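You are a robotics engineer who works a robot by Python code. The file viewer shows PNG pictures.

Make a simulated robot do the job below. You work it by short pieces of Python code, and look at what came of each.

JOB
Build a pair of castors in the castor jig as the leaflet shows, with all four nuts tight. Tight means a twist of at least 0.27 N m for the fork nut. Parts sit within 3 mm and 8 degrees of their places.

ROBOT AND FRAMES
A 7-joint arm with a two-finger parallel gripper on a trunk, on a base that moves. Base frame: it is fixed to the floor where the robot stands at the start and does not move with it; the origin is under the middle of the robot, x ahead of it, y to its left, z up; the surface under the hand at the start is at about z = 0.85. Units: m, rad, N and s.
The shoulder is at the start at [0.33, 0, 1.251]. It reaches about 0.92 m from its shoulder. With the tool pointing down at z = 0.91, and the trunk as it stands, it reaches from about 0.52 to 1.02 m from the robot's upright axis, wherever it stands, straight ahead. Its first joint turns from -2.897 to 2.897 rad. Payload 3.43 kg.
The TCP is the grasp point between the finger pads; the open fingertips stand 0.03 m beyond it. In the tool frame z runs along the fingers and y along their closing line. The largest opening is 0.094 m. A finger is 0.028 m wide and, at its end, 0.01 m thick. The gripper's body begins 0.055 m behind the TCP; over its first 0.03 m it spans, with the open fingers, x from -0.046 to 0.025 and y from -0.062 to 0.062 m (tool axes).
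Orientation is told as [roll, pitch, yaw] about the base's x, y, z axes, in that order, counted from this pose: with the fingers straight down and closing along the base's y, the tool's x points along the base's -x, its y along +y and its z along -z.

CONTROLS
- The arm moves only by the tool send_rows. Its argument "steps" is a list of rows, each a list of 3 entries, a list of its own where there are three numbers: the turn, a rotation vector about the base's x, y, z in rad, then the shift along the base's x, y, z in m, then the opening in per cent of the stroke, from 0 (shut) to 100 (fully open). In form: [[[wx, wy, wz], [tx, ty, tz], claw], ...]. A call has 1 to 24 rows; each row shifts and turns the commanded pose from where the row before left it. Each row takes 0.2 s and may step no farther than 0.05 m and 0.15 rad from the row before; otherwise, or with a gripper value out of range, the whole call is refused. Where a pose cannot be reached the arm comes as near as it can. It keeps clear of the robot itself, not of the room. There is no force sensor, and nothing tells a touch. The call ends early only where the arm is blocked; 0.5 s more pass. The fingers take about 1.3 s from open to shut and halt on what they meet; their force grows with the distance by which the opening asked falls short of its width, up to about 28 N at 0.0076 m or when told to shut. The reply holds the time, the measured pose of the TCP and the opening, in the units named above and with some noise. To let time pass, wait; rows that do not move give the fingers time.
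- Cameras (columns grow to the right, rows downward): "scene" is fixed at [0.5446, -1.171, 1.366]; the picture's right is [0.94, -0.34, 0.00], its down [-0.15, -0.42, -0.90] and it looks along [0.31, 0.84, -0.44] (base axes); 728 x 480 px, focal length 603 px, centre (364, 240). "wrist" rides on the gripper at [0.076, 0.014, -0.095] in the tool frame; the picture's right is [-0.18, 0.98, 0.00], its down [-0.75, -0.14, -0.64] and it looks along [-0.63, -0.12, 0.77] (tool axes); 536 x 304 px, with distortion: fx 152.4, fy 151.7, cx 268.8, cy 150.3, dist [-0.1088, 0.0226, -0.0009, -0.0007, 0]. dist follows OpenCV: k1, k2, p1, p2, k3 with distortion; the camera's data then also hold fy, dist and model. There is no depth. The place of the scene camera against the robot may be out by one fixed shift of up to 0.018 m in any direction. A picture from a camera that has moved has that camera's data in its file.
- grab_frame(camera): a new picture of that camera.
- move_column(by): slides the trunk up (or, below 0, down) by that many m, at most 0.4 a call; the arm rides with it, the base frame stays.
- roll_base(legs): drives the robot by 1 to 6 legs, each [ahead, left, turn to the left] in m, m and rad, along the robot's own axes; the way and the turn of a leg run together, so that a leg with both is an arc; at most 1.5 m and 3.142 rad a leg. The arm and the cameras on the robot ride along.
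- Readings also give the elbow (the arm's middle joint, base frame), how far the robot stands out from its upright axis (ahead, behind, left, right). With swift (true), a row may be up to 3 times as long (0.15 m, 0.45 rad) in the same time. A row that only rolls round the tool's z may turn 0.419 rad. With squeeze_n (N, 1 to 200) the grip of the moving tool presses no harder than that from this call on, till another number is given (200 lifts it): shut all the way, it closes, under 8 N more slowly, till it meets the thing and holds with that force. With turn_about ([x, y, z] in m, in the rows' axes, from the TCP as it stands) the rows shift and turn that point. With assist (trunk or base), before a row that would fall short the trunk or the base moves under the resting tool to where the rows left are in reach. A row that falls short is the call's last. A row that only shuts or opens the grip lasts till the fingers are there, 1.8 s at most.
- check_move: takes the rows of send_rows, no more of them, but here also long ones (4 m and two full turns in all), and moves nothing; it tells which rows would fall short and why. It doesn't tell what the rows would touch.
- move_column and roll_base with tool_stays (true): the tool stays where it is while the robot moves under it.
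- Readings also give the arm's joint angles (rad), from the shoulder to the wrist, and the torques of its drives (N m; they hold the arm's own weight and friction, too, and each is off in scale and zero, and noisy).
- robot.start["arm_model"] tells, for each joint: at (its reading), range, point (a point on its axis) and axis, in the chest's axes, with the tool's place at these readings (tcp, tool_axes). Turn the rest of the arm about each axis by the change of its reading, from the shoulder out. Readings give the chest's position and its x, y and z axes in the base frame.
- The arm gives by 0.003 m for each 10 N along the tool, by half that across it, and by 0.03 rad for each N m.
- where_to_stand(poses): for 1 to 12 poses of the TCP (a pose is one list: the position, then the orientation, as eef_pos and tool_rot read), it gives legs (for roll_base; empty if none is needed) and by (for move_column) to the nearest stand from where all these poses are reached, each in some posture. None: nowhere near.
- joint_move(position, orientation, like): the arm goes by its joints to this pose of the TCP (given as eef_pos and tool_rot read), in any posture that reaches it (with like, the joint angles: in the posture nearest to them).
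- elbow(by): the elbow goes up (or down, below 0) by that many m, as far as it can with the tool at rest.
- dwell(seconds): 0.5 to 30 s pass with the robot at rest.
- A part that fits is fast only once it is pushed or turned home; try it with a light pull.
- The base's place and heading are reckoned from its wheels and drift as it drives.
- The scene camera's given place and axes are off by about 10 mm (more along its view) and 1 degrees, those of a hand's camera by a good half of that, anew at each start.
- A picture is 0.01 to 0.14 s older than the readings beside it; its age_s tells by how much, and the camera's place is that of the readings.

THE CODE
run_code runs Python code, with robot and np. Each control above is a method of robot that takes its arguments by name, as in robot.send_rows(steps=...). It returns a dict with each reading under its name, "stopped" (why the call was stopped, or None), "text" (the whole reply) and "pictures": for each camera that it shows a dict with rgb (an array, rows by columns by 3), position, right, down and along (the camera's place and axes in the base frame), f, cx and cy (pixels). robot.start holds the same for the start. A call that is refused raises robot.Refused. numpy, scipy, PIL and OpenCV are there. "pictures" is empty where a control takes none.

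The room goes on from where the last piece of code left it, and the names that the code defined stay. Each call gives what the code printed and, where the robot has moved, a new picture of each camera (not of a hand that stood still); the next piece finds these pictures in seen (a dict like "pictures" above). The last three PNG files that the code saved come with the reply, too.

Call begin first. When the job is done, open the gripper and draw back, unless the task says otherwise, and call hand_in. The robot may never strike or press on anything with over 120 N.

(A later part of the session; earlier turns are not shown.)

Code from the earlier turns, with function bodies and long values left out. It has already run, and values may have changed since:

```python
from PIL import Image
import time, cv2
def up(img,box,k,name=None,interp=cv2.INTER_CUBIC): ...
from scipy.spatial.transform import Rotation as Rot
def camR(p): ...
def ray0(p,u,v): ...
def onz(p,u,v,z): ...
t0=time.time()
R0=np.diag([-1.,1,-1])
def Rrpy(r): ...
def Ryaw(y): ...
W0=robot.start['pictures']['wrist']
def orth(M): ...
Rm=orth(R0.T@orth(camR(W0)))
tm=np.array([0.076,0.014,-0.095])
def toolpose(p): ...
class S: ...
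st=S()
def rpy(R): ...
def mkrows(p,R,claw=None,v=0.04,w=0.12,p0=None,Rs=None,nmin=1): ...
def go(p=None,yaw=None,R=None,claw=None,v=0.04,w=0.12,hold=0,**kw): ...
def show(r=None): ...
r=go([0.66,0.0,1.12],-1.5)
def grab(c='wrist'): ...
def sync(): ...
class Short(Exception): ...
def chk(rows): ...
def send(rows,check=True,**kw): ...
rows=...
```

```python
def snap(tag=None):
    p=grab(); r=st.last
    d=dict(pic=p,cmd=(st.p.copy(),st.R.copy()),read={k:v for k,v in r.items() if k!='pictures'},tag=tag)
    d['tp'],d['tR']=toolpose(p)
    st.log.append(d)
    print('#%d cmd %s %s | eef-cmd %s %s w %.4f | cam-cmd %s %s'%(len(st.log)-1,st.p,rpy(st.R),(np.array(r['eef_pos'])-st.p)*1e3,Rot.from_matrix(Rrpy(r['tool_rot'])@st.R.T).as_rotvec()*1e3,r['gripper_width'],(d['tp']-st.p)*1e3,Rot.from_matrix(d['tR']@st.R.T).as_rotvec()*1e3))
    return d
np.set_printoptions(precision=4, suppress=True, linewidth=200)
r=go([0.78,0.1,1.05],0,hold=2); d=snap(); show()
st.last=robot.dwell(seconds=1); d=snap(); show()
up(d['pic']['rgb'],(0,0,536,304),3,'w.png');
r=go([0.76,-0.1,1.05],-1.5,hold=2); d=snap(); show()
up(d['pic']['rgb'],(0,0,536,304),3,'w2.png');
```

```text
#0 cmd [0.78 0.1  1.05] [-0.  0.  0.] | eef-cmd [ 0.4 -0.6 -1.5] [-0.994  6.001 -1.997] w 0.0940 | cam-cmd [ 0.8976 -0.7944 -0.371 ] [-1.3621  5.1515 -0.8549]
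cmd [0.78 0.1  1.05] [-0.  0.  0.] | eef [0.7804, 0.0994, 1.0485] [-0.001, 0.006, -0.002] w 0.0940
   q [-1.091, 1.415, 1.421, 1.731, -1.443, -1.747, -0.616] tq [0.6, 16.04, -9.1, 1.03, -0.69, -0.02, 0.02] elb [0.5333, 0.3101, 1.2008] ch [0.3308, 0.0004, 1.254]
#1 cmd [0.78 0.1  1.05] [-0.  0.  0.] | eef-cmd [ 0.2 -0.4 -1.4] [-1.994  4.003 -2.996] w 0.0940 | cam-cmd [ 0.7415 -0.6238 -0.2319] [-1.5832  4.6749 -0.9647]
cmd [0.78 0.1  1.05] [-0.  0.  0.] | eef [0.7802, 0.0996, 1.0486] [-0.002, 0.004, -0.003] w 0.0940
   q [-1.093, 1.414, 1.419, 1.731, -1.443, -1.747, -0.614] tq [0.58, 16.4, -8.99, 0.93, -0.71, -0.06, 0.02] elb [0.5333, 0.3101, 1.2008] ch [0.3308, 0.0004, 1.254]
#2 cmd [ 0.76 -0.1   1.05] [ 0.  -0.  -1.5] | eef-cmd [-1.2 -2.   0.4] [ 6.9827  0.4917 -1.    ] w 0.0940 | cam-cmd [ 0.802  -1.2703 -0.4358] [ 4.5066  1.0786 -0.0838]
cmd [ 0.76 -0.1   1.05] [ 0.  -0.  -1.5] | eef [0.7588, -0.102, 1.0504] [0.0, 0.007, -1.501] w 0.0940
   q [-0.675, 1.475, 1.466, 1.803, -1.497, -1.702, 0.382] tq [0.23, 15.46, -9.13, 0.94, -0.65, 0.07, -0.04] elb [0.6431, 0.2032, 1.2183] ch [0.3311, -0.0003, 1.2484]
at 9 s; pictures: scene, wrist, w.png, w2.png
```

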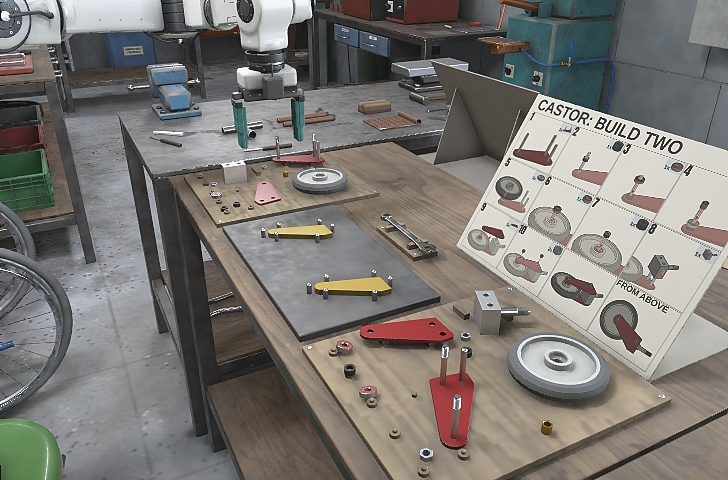

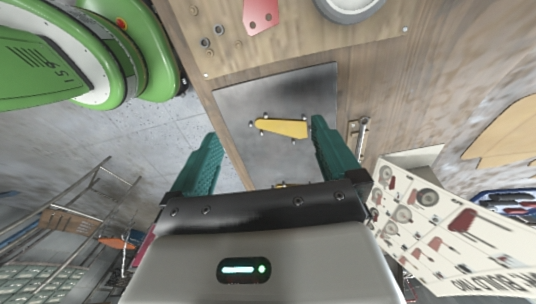

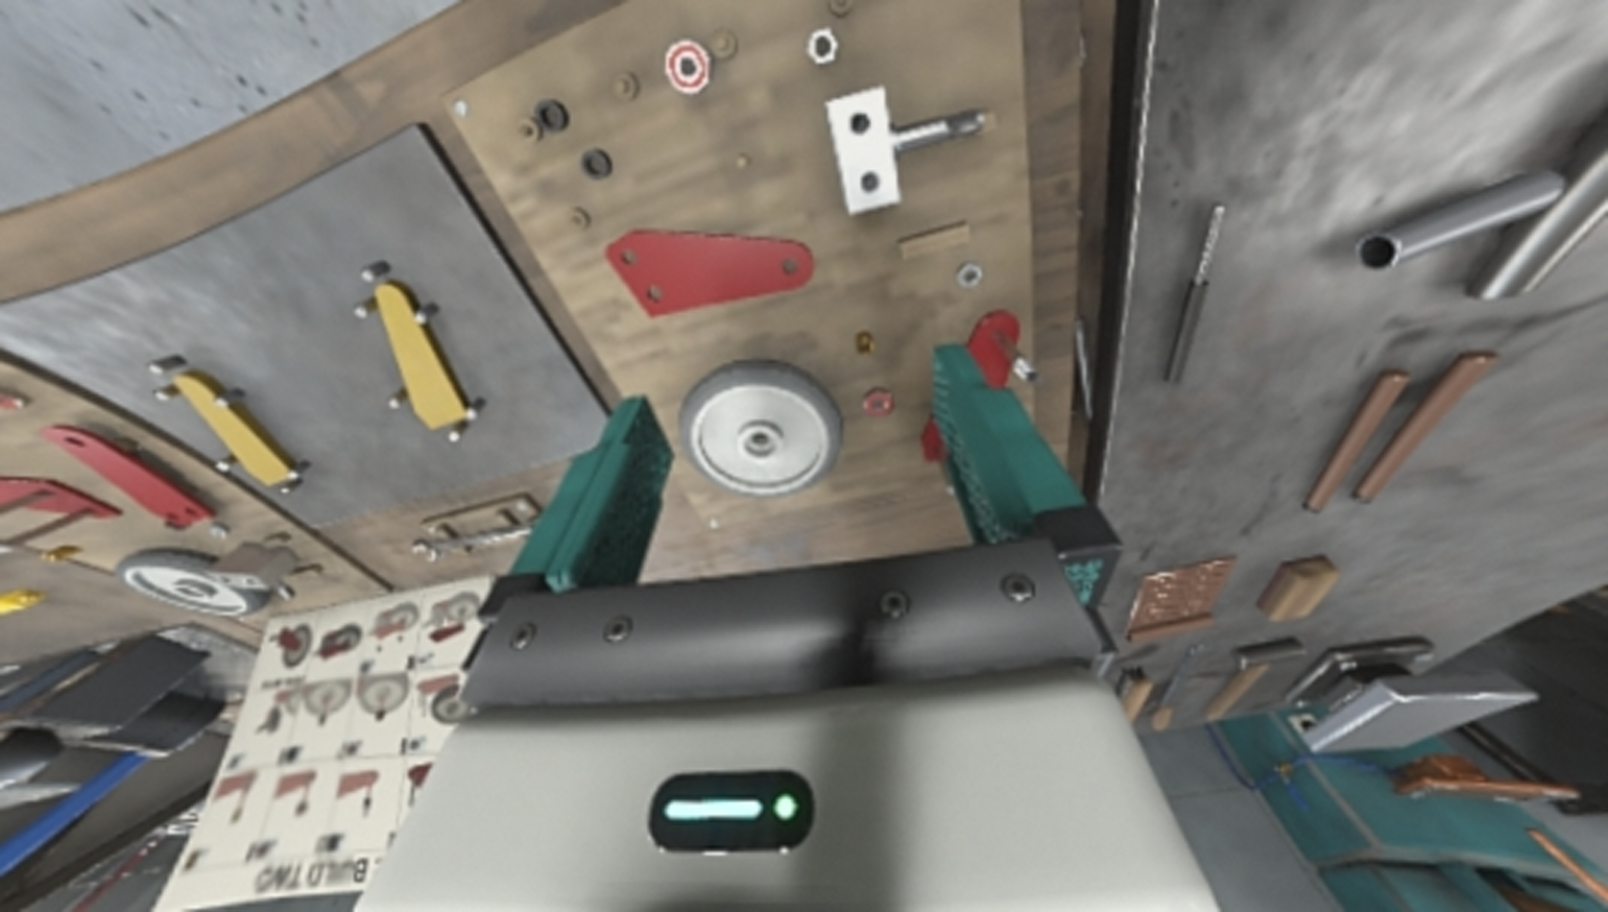

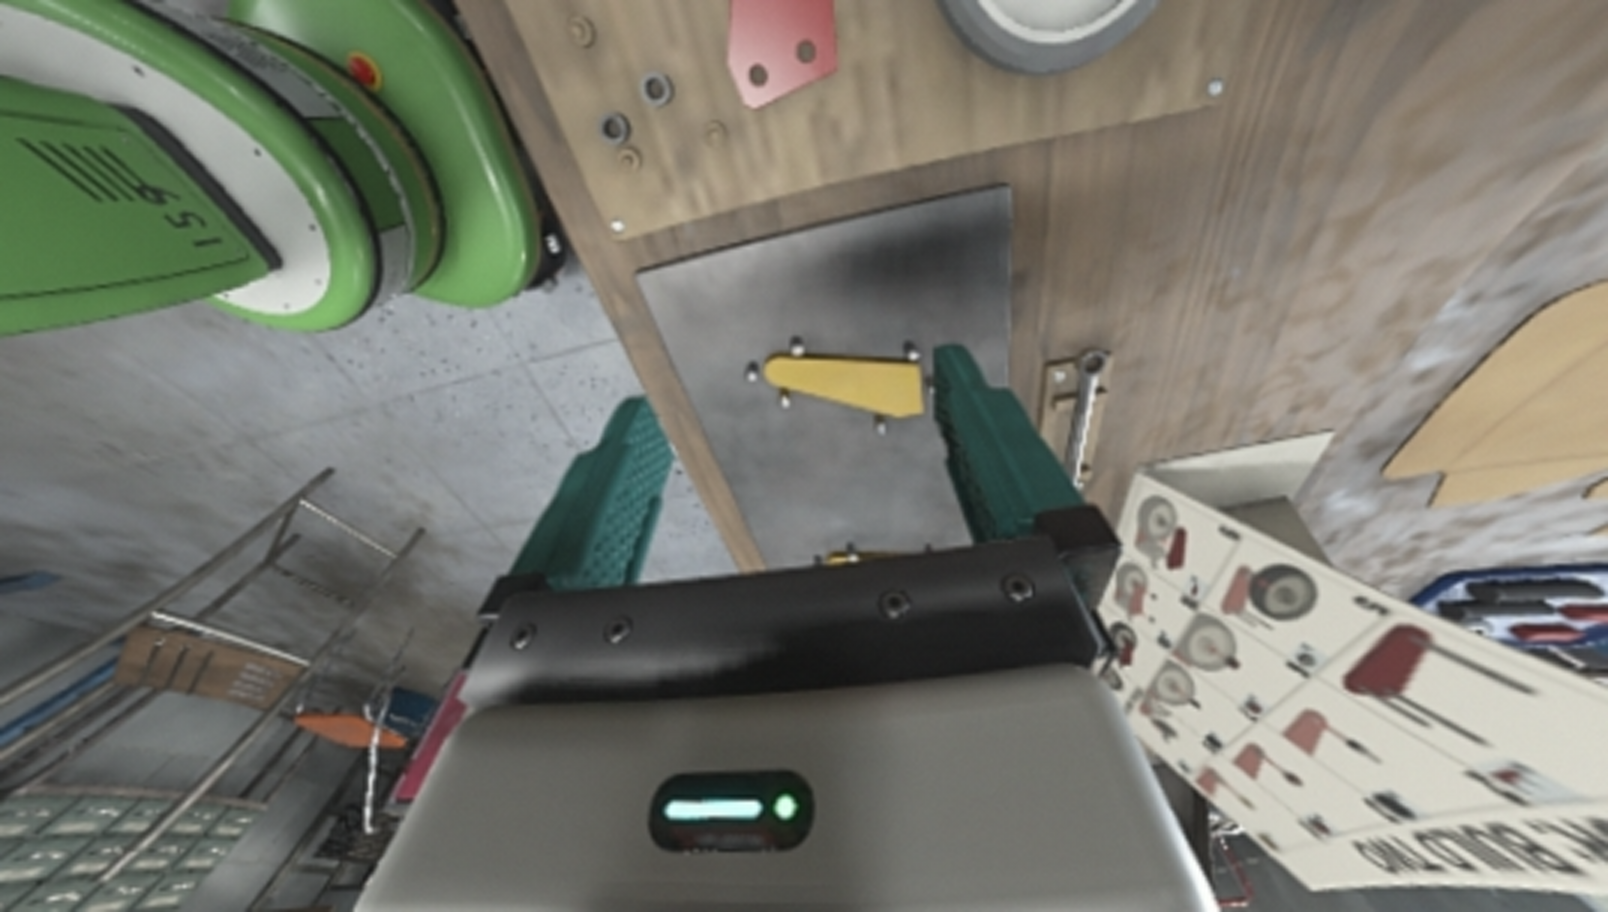

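```python
r=robot.roll_base(legs=[[0.05,-0.13,0.0]]); print(r['text'])
st.last=robot.dwell(seconds=1.0)
sync(); print(st.p,rpy(st.R))
st.log=[]
views=[([0.80,-0.15,1.0],-1.5),([0.80,-0.15,1.0],0),([0.80,-0.05,1.0],1.5),([0.78,0.05,1.02],1.5),([0.78,0.05,1.02],0.7),([0.78,0.05,1.02],0),([0.78,0.05,1.02],-1.0),([0.78,0.05,1.02],-2.0),([0.78,0.05,1.02],-3.1)]
for p,y in views:
    go(p,y,hold=3); snap()
def sheet(ims,name,cols=3,k=1):
    ims=[cv2.resize(np.asarray(i),None,fx=k,fy=k,interpolation=cv2.INTER_CUBIC) if k!=1 else np.asarray(i) for i in ims]
    h=max(i.shape[0] for i in ims); w=max(i.shape[1] for i in ims)
    rows=(len(ims)+cols-1)//cols
    o=np.zeros((h*rows,w*cols,3),np.uint8)
    for n,i in enumerate(ims):
        o[(n//cols)*h:(n//cols)*h+i.shape[0],(n%cols)*w:(n%cols)*w+i.shape[1]]=np.clip(i,0,255)
    Image.fromarray(o).save(name)
sheet([d['pic']['rgb'] for d in st.log],'s.png')
```

```text
t: 10.8
eef_pos: [0.8092, -0.2333, 1.049]
tool_rot: [0.002, 0.007, -1.501]
gripper_width: 0.094
joint angles: [-0.675, 1.475, 1.466, 1.805, -1.497, -1.7, 0.38]
joint torques: [0.45, 15.57, -9.05, 0.76, -0.71, -0.01, 0.01]
elbow: [0.6926, 0.0711, 1.2164]
trunk travel left (down, up): [-0.443, 0.167]
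robot x, y, heading: [0.0496, -0.1287, -0.004]
stands out: [0.866, 0.45, 0.315, 0.324]
chest position: [0.3807, -0.1297, 1.2476]
chest axes: [[1.0, -0.0019, -0.0002], [0.0019, 1.0, -0.0001], [0.0002, 0.0001, 1.0]]
[ 0.8088 -0.232   1.0508] [ 0.0003  0.0054 -1.4993]
#0 cmd [ 0.8  -0.15  1.  ] [ 0.  -0.  -1.5] | eef-cmd [ 1.5 -2.6  0.5] [ 5.1281 -1.6439 -1.005 ] w 0.0940 | cam-cmd [ 1.486  -1.4095  2.2396] [ 2.0844 -0.0613  0.9005]
#1 cmd [ 0.8  -0.15  1.  ] [0. 0. 0.] | eef-cmd [ 1.4 -0.8 -1.1] [-0.992  4.002 -3.998] w 0.0940 | cam-cmd [0.4914 0.7491 1.4062] [-1.3605  2.8098 -2.9202]
#2 cmd [ 0.8  -0.05  1.  ] [0.  0.  1.5] | eef-cmd [-0.1 -0.9 -0.2] [-2.9924  0.2137 -1.    ] w 0.0940 | cam-cmd [-0.0256 -0.5205  1.0606] [-3.4644 -0.9877 -0.5294]
#3 cmd [0.78 0.05 1.02] [0.  0.  1.5] | eef-cmd [ 2.2 -0.7 -2.1] [-3.9167  1.2883 -4.002 ] w 0.0940 | cam-cmd [3.1671 0.893  0.4684] [-2.1101 -1.3385 -1.3236]
#4 cmd [0.78 0.05 1.02] [0.  0.  0.7] | eef-cmd [ 0.9 -2.  -0.9] [-2.5707  3.0645 -4.    ] w 0.0940 | cam-cmd [ 0.223  -1.0736 -1.0678] [-0.9816  0.4512 -0.4925]
#5 cmd [0.78 0.05 1.02] [-0.  0. -0.] | eef-cmd [ 1.3 -2.3 -0.8] [-4.0025 -0.99   -5.002 ] w 0.0940 | cam-cmd [ 1.704   0.085  -0.9239] [-3.9115 -1.579  -3.2054]
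#6 cmd [0.78 0.05 1.02] [-0. -0. -1.] | eef-cmd [-0.3 -0.9 -1.4] [-3.3702 -2.1545 -4.    ] w 0.0940 | cam-cmd [-0.0873 -0.2365 -0.2713] [-1.8236  0.0697 -5.0647]
#7 cmd [0.78 0.05 1.02] [ 0.  0. -2.] | eef-cmd [ 1.3 -0.4  0. ] [-1.4775  3.9771 -1.0045] w 0.0940 | cam-cmd [1.3439 0.2659 0.2703] [-0.023   6.0262  1.1515]
#8 cmd [0.78 0.05 1.02] [ 0.  -0.  -3.1] | eef-cmd [ 0.5 -2.2 -2.3] [ 3.0372 -0.8805 -3.9985] w 0.0940 | cam-cmd [ 1.2491 -1.6361 -0.4585] [ 1.1093 -0.9271 -6.9429]
at 34 s; pictures: scene, wrist, s.png
```

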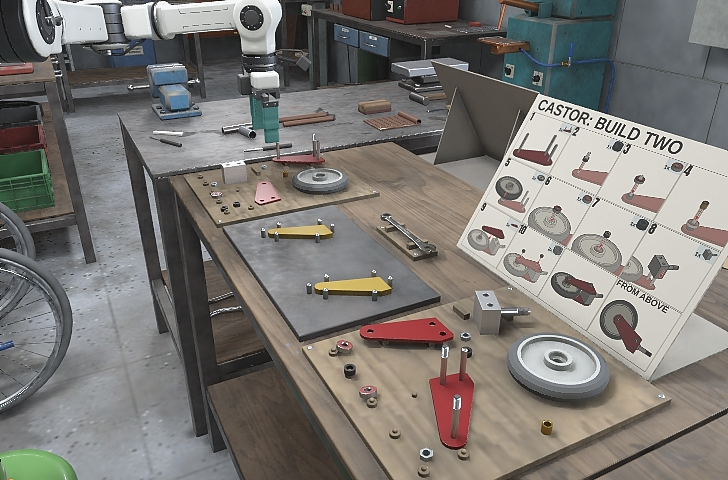

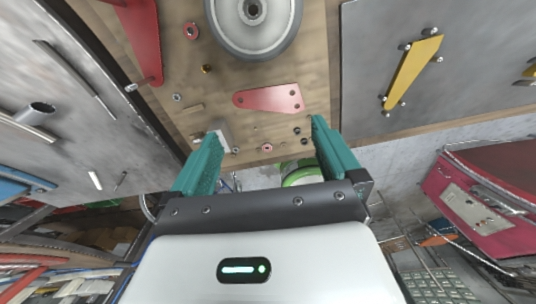

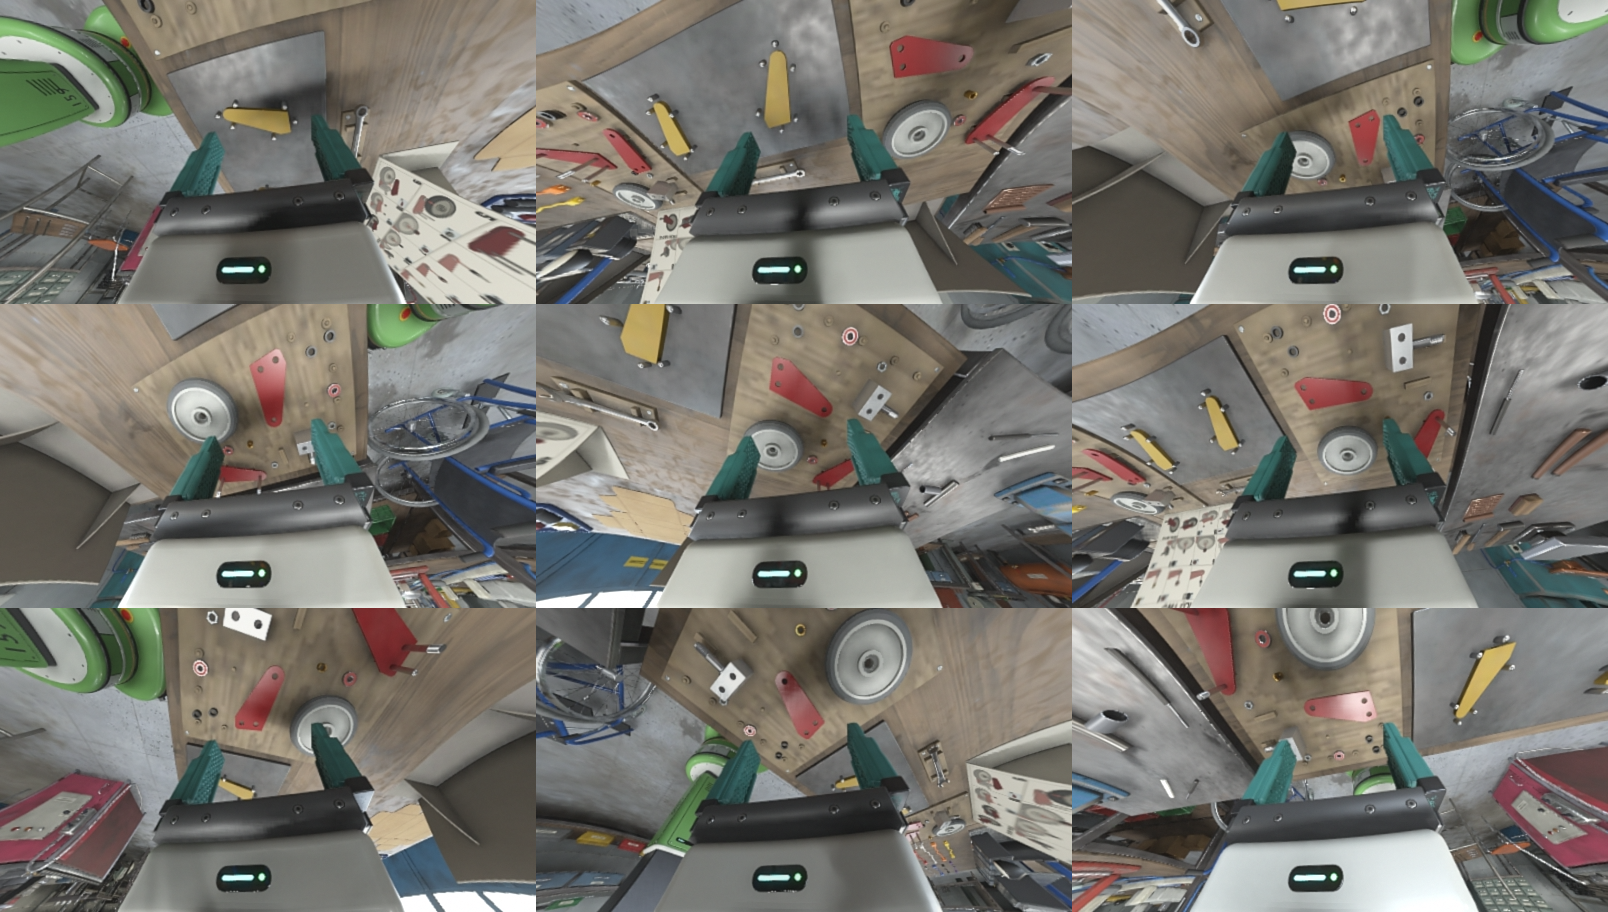

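```python
FX,FY,CX,CY=152.4,151.7,268.8,150.3; DIST=np.array([-0.1088,0.0226,-0.0009,-0.0007,0])
KW=np.array([[FX,0,CX],[0,FY,CY],[0,0,1.]])
def projc(Pc):
    z=np.maximum(Pc[...,2],1e-4); x=Pc[...,0]/z; y=Pc[...,1]/z
    r2=x*x+y*y; k1,k2,p1,p2,_=DIST; f=1+k1*r2+k2*r2*r2
    xd=x*f+2*p1*x*y+p2*(r2+2*x*x); yd=y*f+p1*(r2+2*y*y)+2*p2*x*y
    return np.stack([FX*xd+CX,FY*yd+CY],-1)
HE=np.zeros(6)  # correction of the mount: rotvec (camera axes), shift (tool axes)
def mount(he=None):
    he=HE if he is None else he
    return tm+he[3:6], Rm@Rot.from_rotvec(he[:3]).as_matrix()
def campose(d,he=None):
    if 'cam' in d and he is None: return d['cam']
    t,R=mount(he); return d['tp']+d['tR']@t, d['tR']@R
def proj(cam,P): return projc((np.asarray(P)-cam[0])@cam[1])
def undist(uv):
    uv=np.asarray(uv,np.float64); 
    xy=cv2.undistortPointsIter(uv.reshape(-1,1,2),KW,DIST,None,None,(3,200,1e-10)).reshape(uv.shape)
    return np.concatenate([xy,np.ones(uv.shape[:-1]+(1,))],-1)
def back(cam,uv,z):
    dd=undist(uv)@cam[1].T; t=(z-cam[0][2])/dd[...,2]; return cam[0]+dd*t[...,None]
# mask of the gripper (open)
GM=np.ones((304,536),np.uint8)
cv2.fillPoly(GM,[np.array([[110,304],[150,225],[157,190],[188,148],[203,128],[217,128],[228,150],[216,190],[318,178],[308,150],[308,111],[326,111],[362,165],[377,170],[377,225],[410,304]])],0)
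def ortho(d,c,half,res,z,cam=None,mask=False,interp=cv2.INTER_CUBIC):
    # top view: picture up = +x, picture left = +y
    cam=cam or campose(d); hx,hy=(half,half) if np.isscalar(half) else half
    nx,ny=int(round(2*hx/res)),int(round(2*hy/res))
    X=c[0]+hx-(np.arange(nx)+.5)*res; Y=c[1]+hy-(np.arange(ny)+.5)*res
    P=np.stack(list(np.meshgrid(X,Y,indexing='ij'))+[np.full((nx,ny),z)],-1)
    Pc=(P-cam[0])@cam[1]; uv=projc(Pc).astype(np.float32)
    bad=(Pc[...,2]<0.01)|((Pc[...,0]**2+Pc[...,1]**2)>5.5*Pc[...,2]**2); uv[bad]=-100
    o=cv2.remap(d['pic']['rgb'],uv[...,0],uv[...,1],interp)
    if mask: return o,cv2.remap(GM,uv[...,0],uv[...,1],cv2.INTER_NEAREST),uv
    return o
sheet([ortho(d,(0.8,0.02),0.26,0.001,0.86) for d in st.log],'s.png')
```

```text
at 34 s; pictures: s.png
```

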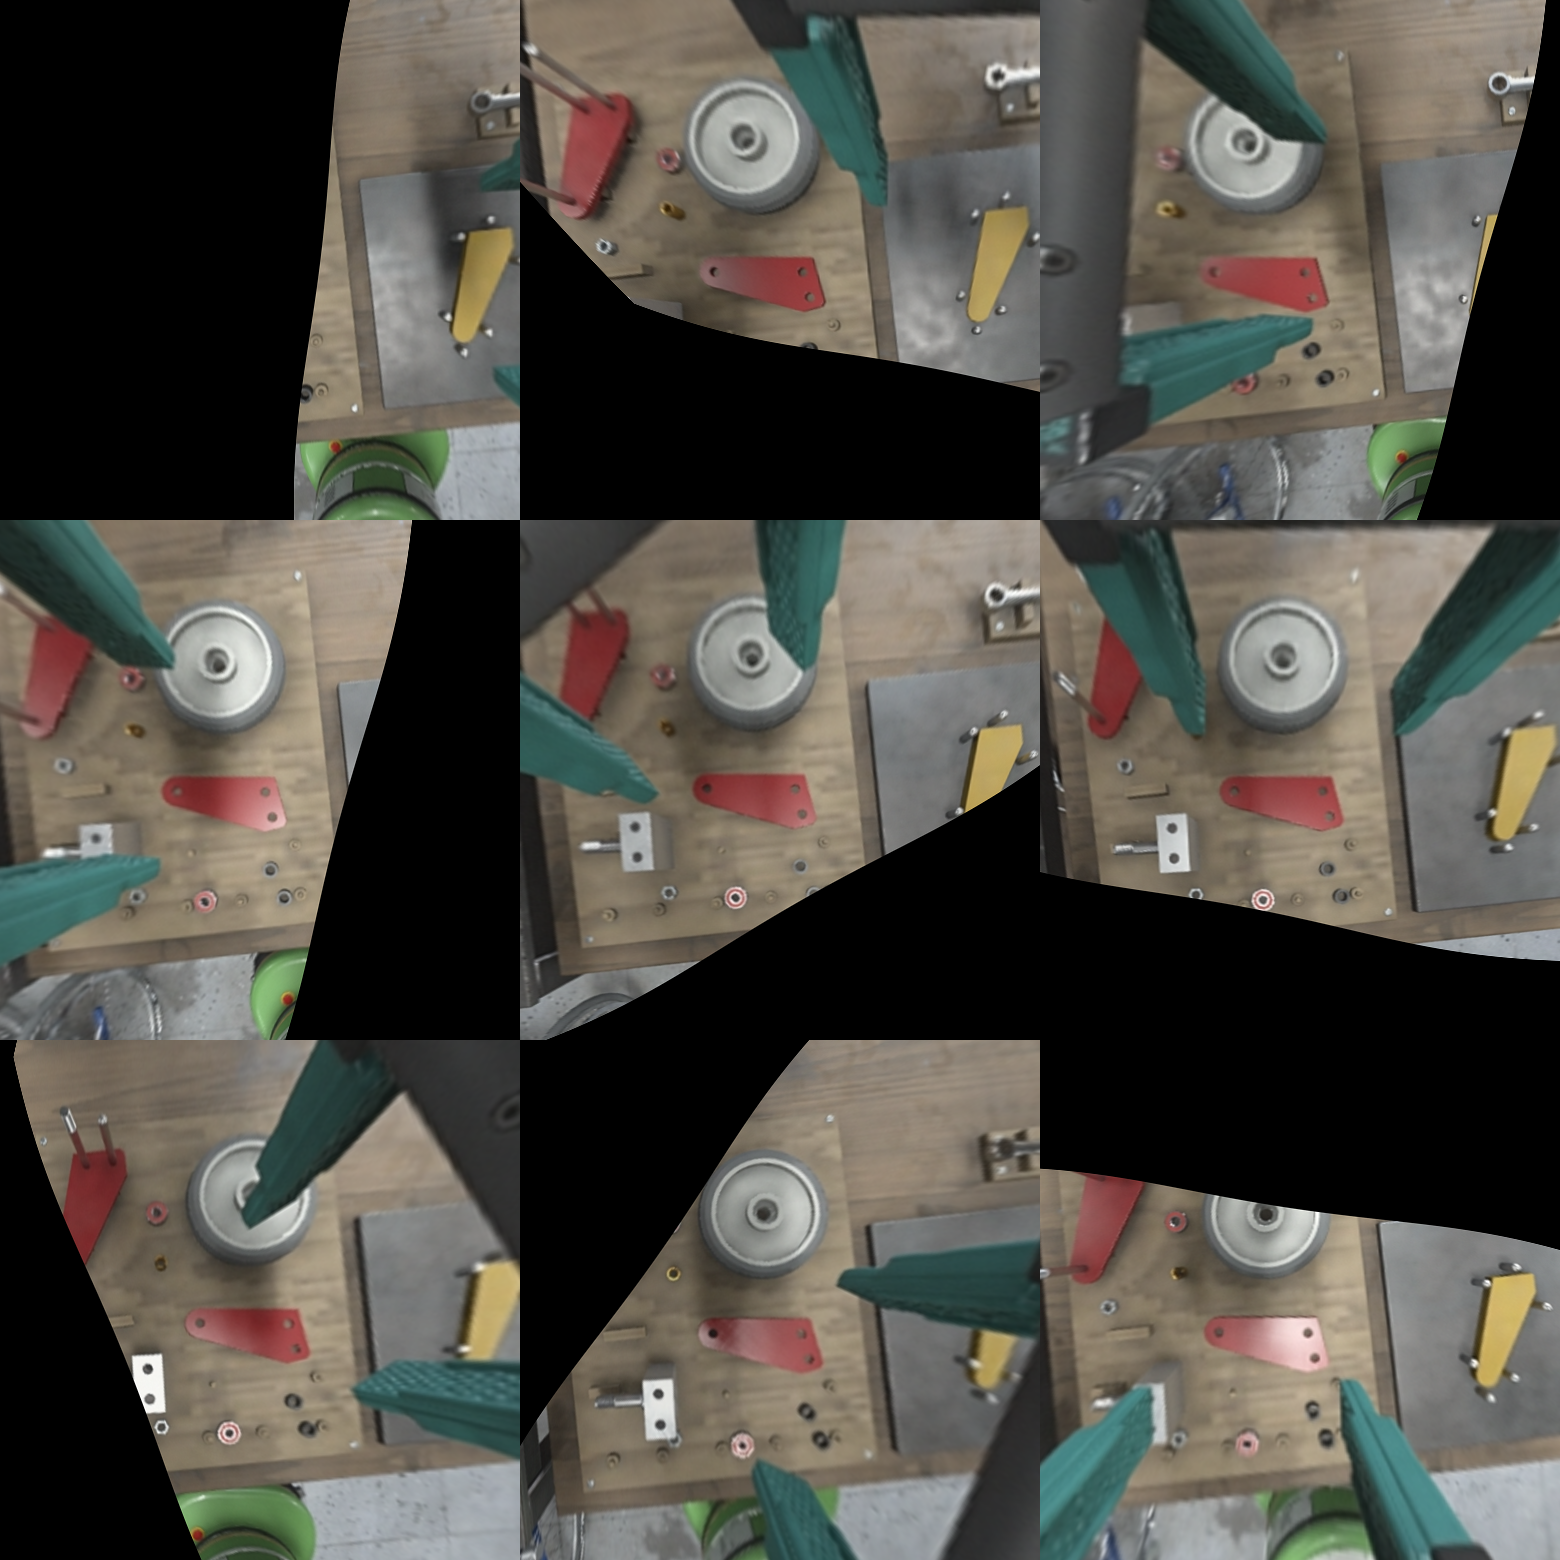

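```python
from scipy.optimize import least_squares
from scipy.sparse import lil_matrix
def hp(o,s=6):
    g=np.log(o.astype(np.float32).mean(2)+15); return g-cv2.GaussianBlur(g,(0,0),s)
def subpix(m):
    _,mx,_,(x,y)=cv2.minMaxLoc(m)
    if x<1 or y<1 or x>=m.shape[1]-1 or y>=m.shape[0]-1: return None
    g=np.array([(m[y,x+1]-m[y,x-1])/2,(m[y+1,x]-m[y-1,x])/2])
    Hh=np.array([[m[y,x+1]-2*m[y,x]+m[y,x-1],(m[y+1,x+1]-m[y+1,x-1]-m[y-1,x+1]+m[y-1,x-1])/4],[0,m[y+1,x]-2*m[y,x]+m[y-1,x]]]); Hh[1,0]=Hh[0,1]
    ev=np.linalg.eigvalsh(Hh)
    if ev[1]>=0 or ev[0]/ev[1]>8: return None
    s=-np.linalg.solve(Hh,g)
    if np.abs(s).max()>1: return None
    return x+s[0],y+s[1],mx
def tracks(ds,c,half,z,res=0.0008,pw=12,sr=30,thr=0.8,nf=80,maxd=0.36):
    O=[]
    for d in ds:
        cam=campose(d); o,m,uv=ortho(d,c,half,res,z,mask=True)
        hx,hy=(half,half) if np.isscalar(half) else half
        X=c[0]+hx-(np.arange(o.shape[0])+.5)*res; Y=c[1]+hy-(np.arange(o.shape[1])+.5)*res
        dist=np.sqrt((X[:,None]-cam[0][0])**2+(Y[None]-cam[0][1])**2+(z-cam[0][2])**2)
        m=m*(dist<maxd).astype(np.uint8)
        m=cv2.erode(m,np.ones((2*pw+5,2*pw+5),np.uint8),borderValue=0)
        O.append((hp(o),m,cam))
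    def topix(cam,x,y): return proj(cam,[c[0]+hx-(y+.5)*res,c[1]+hy-(x+.5)*res,z])
    T=[]; used=np.zeros_like(O[0][1])
    for i,(g,m,cam) in enumerate(O):
        mm=m*(1-used); mm[:pw+sr+1]=0; mm[-pw-sr-1:]=0; mm[:,:pw+sr+1]=0; mm[:,-pw-sr-1:]=0
        f=cv2.goodFeaturesToTrack(np.clip(g,-0.15,0.15),nf,0.01,pw,mask=mm,blockSize=11)
        if f is None: continue
        for x,y in f[:,0].astype(int):
            t=g[y-pw:y+pw+1,x-pw:x+pw+1]; obs={i:topix(cam,x,y)}
            for j,(g2,m2,cam2) in enumerate(O):
                if j==i or not m2[y,x]: continue
                s=subpix(cv2.matchTemplate(g2[y-pw-sr:y+pw+sr+1,x-pw-sr:x+pw+sr+1],t,cv2.TM_CCOEFF_NORMED))
                if s and s[2]>thr: obs[j]=topix(cam2,x-sr+s[0],y-sr+s[1])
            if len(obs)>=3:
                T.append((np.array([c[0]+hx-(y+.5)*res,c[1]+hy-(x+.5)*res,z]),obs)); cv2.circle(used,(int(x),int(y)),pw//2,1,-1)
    return T
def BA(ds,T,he0,sp=0.0007,sr_=0.002,spx=0.25,fixhe=False,verbose=True,nfev=40):
    nv=len(ds); n=len(T)
    I=np.array([i for i,(P,o) in enumerate(T) for j in o]); J=np.array([j for P,o in T for j in o]); U=np.array([o[j] for P,o in T for j in o])
    tp=np.array([d['tp'] for d in ds]); tR=np.array([d['tR'] for d in ds])
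    def cams(x):
        t,R=mount(he0 if fixhe else x[:6]); v=x[6:6+6*nv].reshape(nv,6)
        Rt=Rot.from_rotvec(v[:,:3]).as_matrix()@tR
        return tp+v[:,3:]+Rt@t, Rt@R, v
    def f(x,raw=False):
        cp,cR,v=cams(x); P=x[6+6*nv:].reshape(n,3)
        e=projc(np.einsum('ni,nij->nj',P[I]-cp[J],cR[J]))-U
        if raw: return e
        e=e/spx; r2=(e**2).sum(1,keepdims=True)+1e-12
        e=e*np.sqrt(4*np.log1p(r2/4)/r2)
        return np.concatenate([e.ravel(),(v/np.array([sr_]*3+[sp]*3)).ravel(),(x[:6]-he0)/0.05])
    x0=np.concatenate([he0,np.zeros(6*nv),np.array([P for P,o in T]).ravel()])
    m=2*len(I)+6*nv+6; A=lil_matrix((m,len(x0)),dtype=int)
    for k in range(len(I)):
        A[2*k:2*k+2,:6]=1; A[2*k:2*k+2,6+6*J[k]:12+6*J[k]]=1; A[2*k:2*k+2,6+6*nv+3*I[k]:9+6*nv+3*I[k]]=1
    for k in range(6*nv): A[2*len(I)+k,6+k]=1
    for k in range(6): A[2*len(I)+6*nv+k,k]=1
    from scipy.optimize._numdiff import approx_derivative, group_columns
    from scipy.sparse.linalg import spsolve
    import scipy.sparse as sps
    A=A.tocsr(); grp=group_columns(A); x=x0; lam=1e-4; r=f(x)
    for it in range(nfev):
        Jm=approx_derivative(f,x,method='2-point',abs_step=1e-7,f0=r,sparsity=(A,grp)); Hh=(Jm.T@Jm).tocsc(); g=Jm.T@r
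        for k in range(8):
            dx=-spsolve(Hh+lam*sps.diags(Hh.diagonal())+sps.identity(len(x))*1e-3,g); r2=f(x+dx)
            if r2@r2<r@r: break
            lam*=10
        else: break
        done=(r@r-r2@r2)<1e-5*(r@r); x=x+dx; r=r2; lam=max(lam/10,1e-9)
        if done: break
    e=f(x,True); cp,cR,v=cams(x)
    if verbose: print('tracks',n,'obs',len(I),'median px',np.median(np.linalg.norm(e,axis=1)),'cost',r@r,'he',x[:6]*1e3)
    return dict(he=x[:6],v=v,P=x[6+6*nv:].reshape(n,3),e=e,I=I,J=J,cams=list(zip(cp,cR)))
t0=time.time()
T=tracks(st.log,(0.8,0.0),0.26,0.86,sr=35,thr=0.78)
b=BA(st.log,T,HE,spx=1.0,sp=0.0003,sr_=0.001); HE=b['he']; print(np.percentile(b['P'][:,2],[10,25,50,75,90]),time.time()-t0)
```

```text
tracks 150 obs 570 median px 0.23235154312314488 cost 467.387437997775 he [14.8007  1.6061  2.9159  6.6015  6.8896 38.9286]
[0.8149 0.8159 0.8177 0.8228 0.8368] 4.232233285903931
at 34 s; pictures: none, as the robot has not moved
```

```python
HE[5]=0
views=[([0.78,0.03,1.02],[0,0,-2.2]),([0.78,0.03,1.02],[0.0,0.45,-1.57]),([0.78,0.03,1.02],[0.4,0,-1.57]),([0.78,0.03,1.02],[-0.4,0,-1.57]),([0.78,0.03,1.02],[0,-0.3,-1.57]),
([0.80,0.03,1.02],[0.4,0,0]),([0.80,0.03,1.02],[0,0.5,0]),([0.80,0.03,1.02],[-0.4,0,0]),([0.80,0.03,1.02],[0,0.4,1.0]),([0.78,0.0,0.97],[0,0,0])]
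for p,a in views:
    try:
        go(p,R=Rrpy(a),hold=3); snap()
    except Short as e: print('short',a,e)
sheet([d['pic']['rgb'] for d in st.log[9:]],'s.png')
```

```text
#9 cmd [0.78 0.03 1.02] [ 0.   0.  -2.2] | eef-cmd [ 0.7  1.  -2.4] [ 0.963   3.0121 -4.0015] w 0.0940 | cam-cmd [-0.7599  0.2494 -1.901 ] [ 0.065   1.8231 -2.6685]
#10 cmd [0.78 0.03 1.02] [-0.    0.45 -1.57] | eef-cmd [ 0.2 -1.1 -0.5] [ 0.9994 -0.9009 -3.4354] w 0.0940 | cam-cmd [1.0557 0.519  0.7744] [-0.6506 -3.1404 -1.4139]
#11 cmd [0.78 0.03 1.02] [ 0.4   0.   -1.57] | eef-cmd [ 0.5 -1.2 -0.4] [ 2.0036 -1.9964  1.998 ] w 0.0940 | cam-cmd [ 0.452  -1.0725 -0.4648] [ 0.5061 -1.0808  2.5176]
#12 cmd [0.78 0.03 1.02] [-0.4  -0.   -1.57] | eef-cmd [ 1.4 -1.5 -0.8] [-3.9988 -4.0012 -0.992 ] w 0.0940 | cam-cmd [ 2.5141 -1.3614 -0.0299] [-3.383  -2.7854 -1.1192]
#13 cmd [0.78 0.03 1.02] [ 0.   -0.3  -1.57] | eef-cmd [ 0.6 -2.6  0. ] [ 3.9953 -6.6943 -0.9447] w 0.0940 | cam-cmd [ 2.2068 -0.3265  1.135 ] [ 2.0076 -4.7334 -1.9612]
#14 cmd [0.8  0.03 1.02] [ 0.4  0.  -0. ] | eef-cmd [-0.3 -1.1 -0.7] [0.9985 3.0005 0.9985] w 0.0940 | cam-cmd [ 0.2889 -0.5663 -0.2086] [-0.32    0.6352  2.1532]
#15 cmd [0.8  0.03 1.02] [-0.   0.5  0. ] | eef-cmd [ 0.2 -1.9 -2. ] [-4.3963 -1.9868 -3.6072] w 0.0940 | cam-cmd [ 0.0575 -1.7317  0.2178] [-5.4402 -2.179  -3.7764]
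#16 cmd [0.8  0.03 1.02] [-0.4  0.  -0. ] | eef-cmd [ 0.7 -1.8 -0.9] [-1.999 -1.002  1.999] w 0.0940 | cam-cmd [-1.4647 -0.0965  0.0349] [-3.6022 -1.3656  2.4723]
#17 cmd [0.8  0.03 1.02] [-0.   0.4  1. ] | eef-cmd [ 1.4 -0.5 -2.4] [-0.9969 -1.5491 -1.2212] w 0.0940 | cam-cmd [ 0.9772 -0.5698 -1.2849] [ 1.0646  0.3341 -0.1268]
#18 cmd [ 0.78 -0.    0.97] [ 0.  0. -0.] | eef-cmd [ 0.7 -2.9 -2.7] [ 2.0045  2.997  -3.003 ] w 0.0940 | cam-cmd [ 0.976  -0.6527 -1.0148] [ 3.8061  2.1351 -1.5111]
at 56 s; pictures: scene, wrist, s.png
```

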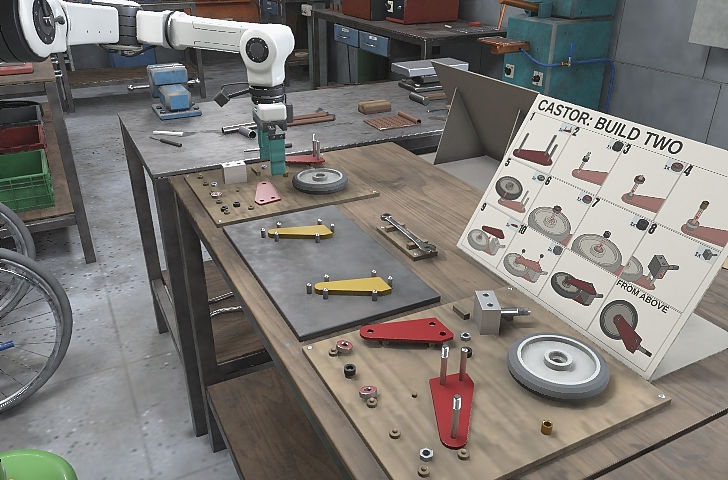

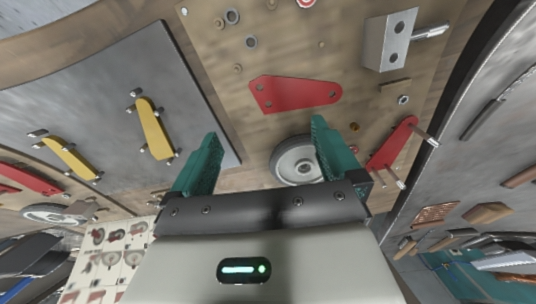

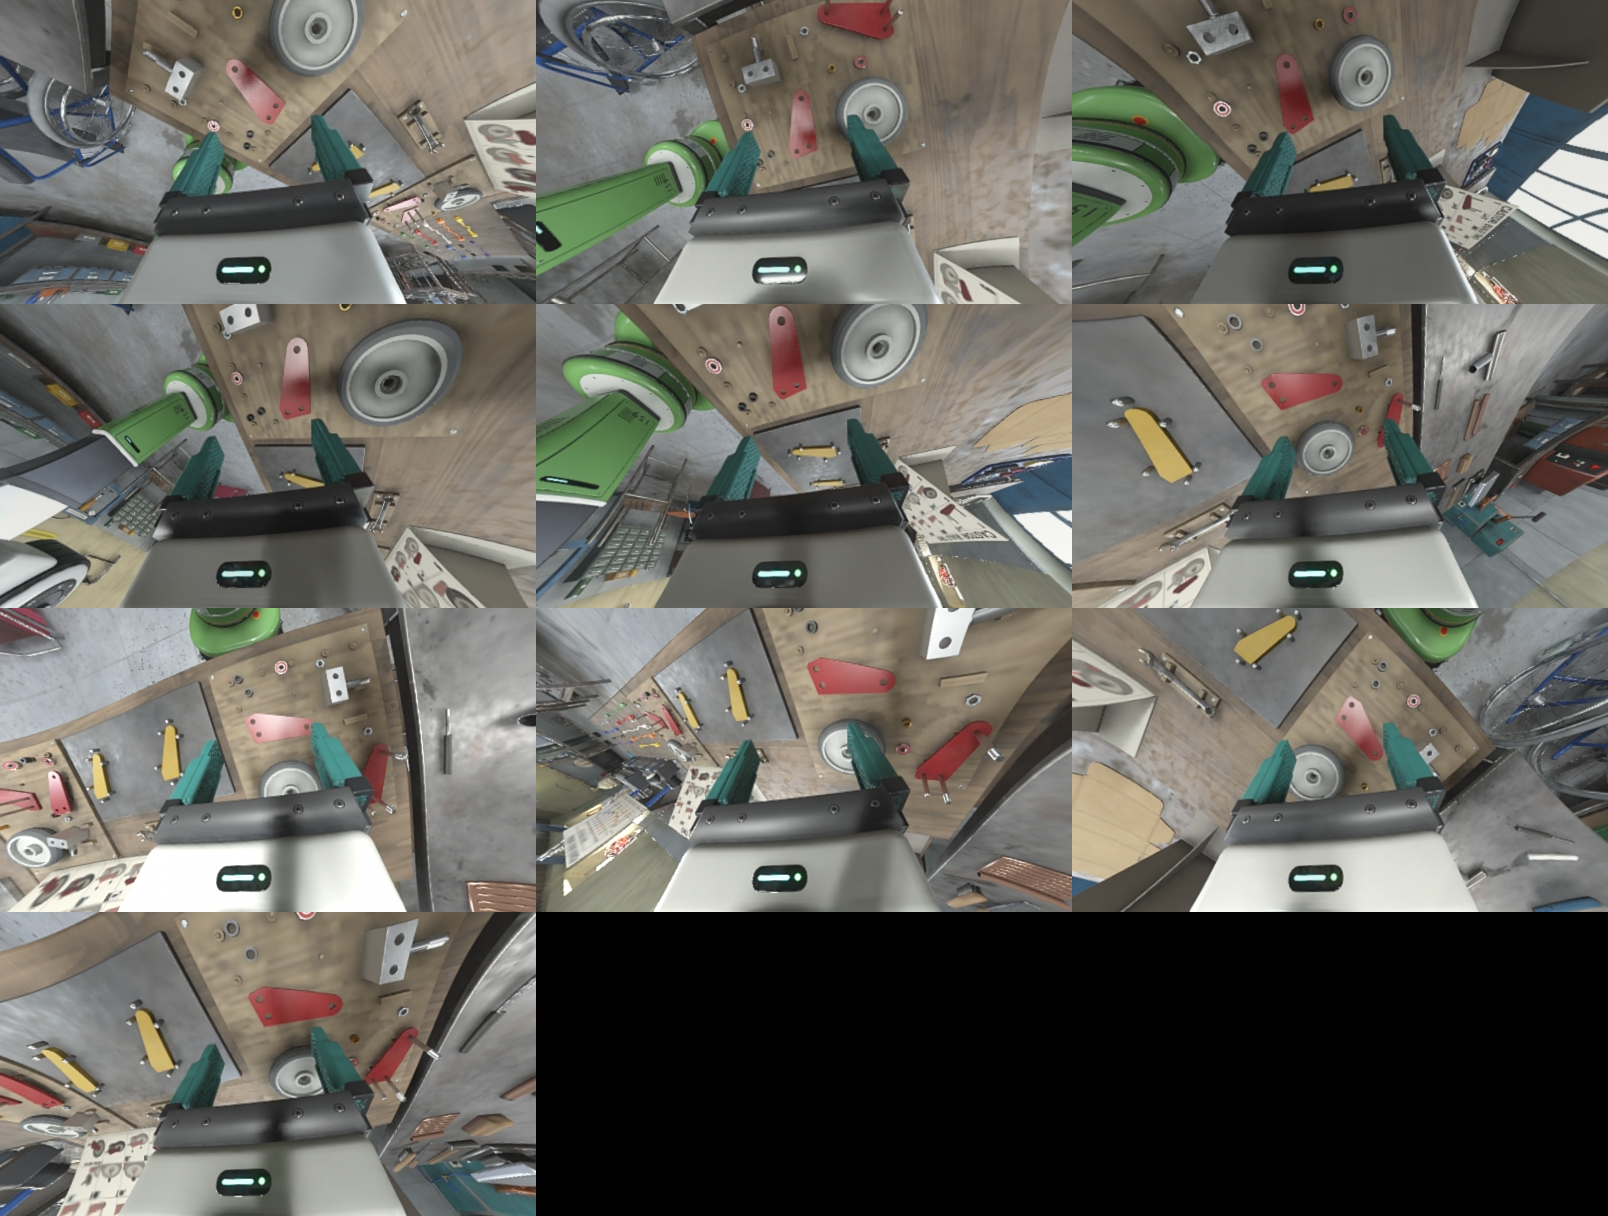

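```python
z=0.855
for it,(sr,thr) in enumerate([(25,0.78),(8,0.8),(5,0.8)]):
    T=tracks(st.log,(0.8,0.0),0.26,z,sr=sr,thr=thr,pw=11)
    b=BA(st.log,T,HE,spx=0.25,sp=0.0007,sr_=0.002); HE=b['he']; 
    zz=b['P'][:,2]; print(np.percentile(zz,[10,25,50,75,90])); z=np.percentile(zz,40)
print(b['v']*1e3); print(b['v'].std(0)*1e3)
```

```text
tracks 518 obs 3331 median px 0.15863190694988683 cost 6160.771314932488 he [13.1322  6.602  -0.178   7.3974  5.9862 -5.7798]
[0.8598 0.8615 0.8667 0.8818 0.9016]
tracks 377 obs 2128 median px 0.14625829601091977 cost 2041.6998889590586 he [14.3106  6.1774  0.0899  6.9827  5.9826 -6.0911]
[0.8587 0.8611 0.8657 0.8719 0.8839]
tracks 298 obs 1709 median px 0.13310373441568935 cost 1183.5420892580505 he [14.1669  5.81    1.1015  7.0359  6.0044 -6.1038]
[0.8587 0.8611 0.8644 0.8678 0.8724]
[[ 0.2747 -0.9393 -1.4122 -0.0136  0.179  -0.1036]
 [-1.7602 -0.1578 -1.4412  0.6927 -0.0747 -1.2497]
 [ 0.9372 -1.7196  1.5474 -0.222   0.5068 -0.6647]
 [-1.3648  0.2253  0.0403 -1.0023 -0.0137 -0.7616]
 [-0.5361 -0.7294 -1.1321  0.0412  0.1299  0.9795]
 [-0.1266  0.8734 -0.6312 -0.2101 -1.0923  0.8462]
 [-0.5362  0.1178  1.8147  0.2989 -0.1681  0.2096]
 [-1.8786 -0.1412 -1.6387 -0.1934 -0.2349 -0.3894]
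 [-1.6128  2.5686  1.5016  0.1619  0.3346 -0.274 ]
 [-0.002  -0.157  -0.112   1.6469  0.4063  0.9358]
 [ 1.347   0.0615 -0.0591 -0.0716 -0.6977 -0.844 ]
 [ 0.0062 -1.8362 -0.0842  0.5221  1.5698  0.5454]
 [ 1.9682  0.573   0.8993 -0.593   0.3773  0.1613]
 [-0.1157  1.8025  0.4135 -0.9413 -0.7344 -0.163 ]
 [ 0.9814  0.5528 -0.0724 -0.2183 -0.7338  0.5278]
 [ 1.9925  0.1489 -0.9061  0.2447  0.1368 -0.1754]
 [-0.1124 -1.525  -0.055   0.7445 -0.1803  0.2149]
 [-1.7922 -0.1729  0.5582 -0.4688  0.5151  0.644 ]
 [-0.2758  0.2169 -0.1748 -0.3709 -0.1792 -0.4286]]
[1.1746 1.0649 0.987  0.6061 0.5797 0.6254]
at 56 s; pictures: none, as the robot has not moved
```

```python
AM=robot.start['arm_model']
def fk(q,chest,axes):
    R=np.eye(3); t=np.zeros(3)
    for i in range(7):
        a=np.array(AM['axis'][i]); a/=np.linalg.norm(a); p=np.array(AM['point'][i])
        Ri=Rot.from_rotvec(a*(q[i]-AM['at'][i])).as_matrix()
        t=t+R@(p-Ri@p); R=R@Ri
    C=orth(np.array(axes).T)
    return np.array(chest)+C@(R@np.array(AM['tcp'])+t), C@R@orth(np.array(AM['tool_axes']).T)
b=BA(st.log,T,HE,spx=0.2,sp=0.001,sr_=0.003)
E={k:[] for k in ['cmd','eef','cam','fk']}
for d,v in zip(st.log,b['v']):
    p=d['tp']+v[3:]; R=Rot.from_rotvec(v[:3]).as_matrix()@d['tR']; rd=d['read']
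    alt={'cmd':d['cmd'],'eef':(np.array(rd['eef_pos']),Rrpy(rd['tool_rot'])),'cam':(d['tp'],d['tR']),'fk':fk(rd['joint angles'],rd['chest position'],rd['chest axes'])}
    for k,(pp,RR) in alt.items(): E[k].append(np.r_[pp-p,Rot.from_matrix(RR@R.T).as_rotvec()]*1e3)
for k in E:
    E[k]=np.array(E[k]); print(k,E[k].mean(0),E[k].std(0))
print(((E['eef']+E['cam'])/2).std(0),((E['eef']+E['cam']+E['cmd'])/3).std(0),((E['eef']+E['cam']+E['cmd']+E['fk'])/4).std(0))
print(np.c_[E['cmd'],E['eef']].round(1))
```

```text
tracks 298 obs 1709 median px 0.12785740730017198 cost 1776.3411069956835 he [14.0345  6.0452  0.9797  7.1186  5.9767 -6.4057]
cmd [-0.8396  0.4373 -0.0057  1.0475  0.3364  1.3195] [0.7635 0.7983 0.7319 2.2634 2.6927 2.2944]
eef [-0.0607 -0.9522 -1.1163  0.4372  0.2175 -0.7981] [0.6271 0.6471 0.5349 1.8241 2.3684 1.0608]
cam [-0.0051 -0.0097 -0.0067  0.1819  0.0259  0.0625] [0.6683 0.6397 0.6915 1.662  1.619  1.0947]
fk [-0.5859 -0.7214 -0.9967  0.7246  0.3786 -0.7599] [0.9253 0.6886 0.6581 1.9843 1.836  0.8177]
[0.4726 0.479  0.4629 1.5643 1.8576 0.7949] [0.4532 0.4937 0.3886 1.3954 1.8342 1.0601] [0.5074 0.4041 0.3508 1.4303 1.7885 0.843 ]
[[-1.4  1.4 -2.2 -2.9  1.7  0.9  0.1 -1.2 -1.7  2.2  0.1 -0.1]
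 [-1.3 -0.8  0.1  3.2 -3.   4.5  0.1 -1.6 -1.   2.2  1.   0.5]
 [ 0.4 -0.  -0.3  2.4  4.  -0.9  0.3 -0.9 -0.5 -0.6  4.2 -1.9]
 [-2.1 -1.   0.3  4.   1.5  1.3  0.1 -1.7 -1.8  0.1  2.7 -2.7]
 [-0.2  0.9  0.1  1.7  0.5  1.8  0.7 -1.1 -0.8 -0.8  3.6 -2.2]
 [-1.6  1.1  0.   3.6  0.2  3.8 -0.3 -1.2 -0.8 -0.4 -0.8 -1.2]
 [-0.3  0.4  0.   2.4 -0.5  3.2 -0.6 -0.5 -1.4 -1.  -2.6 -0.8]
 [-1.2 -0.1  0.1  2.4 -6.1  0.6  0.1 -0.5  0.1  0.9 -2.1 -0.4]
 [-1.8  1.   0.7  2.  -3.6  4.9 -1.3 -1.2 -1.6  5.  -4.5  0.9]
 [-1.  -0.6  0.9 -0.1 -2.2  2.9 -0.3  0.4 -1.5  0.9  0.8 -1.1]
 [-0.9  0.3  0.1 -1.7  3.2  1.5 -0.7 -0.8 -0.4 -0.7  2.3 -1.9]
 [-1.  -0.7 -0.2  0.4  3.3 -2.6 -0.5 -1.9 -0.6  2.4  1.3 -0.6]
 [-1.8  1.1 -0.2  0.9  2.1  0.3 -0.4 -0.4 -1.  -3.1 -1.9 -0.7]
 [-1.3  1.2 -1.  -2.1  3.   1.6 -0.7 -1.4 -1.   1.9 -3.7  0.6]
 [-0.   1.2 -0.4 -0.8 -1.  -2.2 -0.3  0.1 -1.1  0.2  2.  -1.2]
 [-0.3  1.8 -0.   2.8  1.5  4.9 -0.1 -0.1 -2.  -1.6 -0.5  1.3]
 [ 0.8  0.4 -0.3  3.7  3.3 -2.4  1.5 -1.4 -1.2  1.7  2.3 -0.4]
 [-0.3 -0.   0.6  1.6  0.7 -0.5  1.1 -0.5 -1.8  0.6 -0.8 -1.8]
 [-0.6  0.9  1.5 -3.6 -2.2  1.6  0.1 -2.  -1.2 -1.6  0.8 -1.4]]
at 56 s; pictures: none, as the robot has not moved
```

```python
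HE=b['he']
for d,c in zip(st.log,b['cams']): d['cam']=c
def grid(o,c,half,res,step=0.01,label=True):
    o=np.ascontiguousarray(o); hx,hy=(half,half) if np.isscalar(half) else half
    for x in np.arange(np.ceil((c[0]-hx)/step),np.floor((c[0]+hx)/step)+1)*step:
        r=int(round((c[0]+hx-x)/res-.5)); cv2.line(o,(0,r),(8,r),(255,255,0),1)
        if label: cv2.putText(o,'%d'%round(x*1e3),(9,r+4),0,0.38,(255,255,0),1)
        for y in np.arange(np.ceil((c[1]-hy)/step),np.floor((c[1]+hy)/step)+1)*step:
            cv2.circle(o,(int(round((c[1]+hy-y)/res-.5)),r),1,(0,255,255),-1)
    for y in np.arange(np.ceil((c[1]-hy)/step),np.floor((c[1]+hy)/step)+1)*step:
        r=int(round((c[1]+hy-y)/res-.5)); cv2.line(o,(r,0),(r,8),(255,255,0),1)
        if label: cv2.putText(o,'%d'%round(y*1e3),(r-12,20),0,0.38,(255,255,0),1)
    return o
def mosaic(ds,c,half,res,z,pw=6):
    acc=0; ws=0
    for d in ds:
        cam=campose(d); o,m,uv=ortho(d,c,half,res,z,mask=True)
        J=np.abs(np.gradient(uv[...,0],axis=0)*np.gradient(uv[...,1],axis=1)-np.gradient(uv[...,0],axis=1)*np.gradient(uv[...,1],axis=0))
        m=cv2.erode(m,np.ones((7,7),np.uint8)); w=(m*(np.clip(J,0,(res/0.0005)**2)/(res/0.001)**2)**pw)[...,None]+1e-30
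        acc=acc+w*o; ws=ws+w
    return np.clip(acc/ws,0,255).astype(np.uint8)
o=mosaic(st.log,(0.82,-0.02),(0.22,0.26),0.00035,0.865,pw=3)
Image.fromarray(grid(o,(0.82,-0.02),(0.22,0.26),0.00035,0.02)).save('m.png')
zz=b['P'][:,2]; print(np.histogram(zz,np.arange(0.845,0.90,0.001)))
```

```text
(array([ 0,  0,  0,  0,  0,  0,  0,  4,  2,  1,  4,  1,  9,  8,  4, 23, 43, 20, 23, 10, 20, 25, 22, 28,  6,  4,  6,  4,  6,  1,  1,  1,  4,  4,  2,  5,  2,  0,  2,  0,  0,  0,  0,  1,  0,  0,  0,  0,
        0,  0,  0,  0,  0,  0,  0]), array([0.845, 0.846, 0.847, 0.848, 0.849, 0.85 , 0.851, 0.852, 0.853, 0.854, 0.855, 0.856, 0.857, 0.858, 0.859, 0.86 , 0.861, 0.862, 0.863, 0.864, 0.865, 0.866, 0.867, 0.868, 0.869, 0.87 , 0.871,
       0.872, 0.873, 0.874, 0.875, 0.876, 0.877, 0.878, 0.879, 0.88 , 0.881, 0.882, 0.883, 0.884, 0.885, 0.886, 0.887, 0.888, 0.889, 0.89 , 0.891, 0.892, 0.893, 0.894, 0.895, 0.896, 0.897, 0.898,
       0.899, 0.9  ]))
at 56 s; pictures: m.png
```

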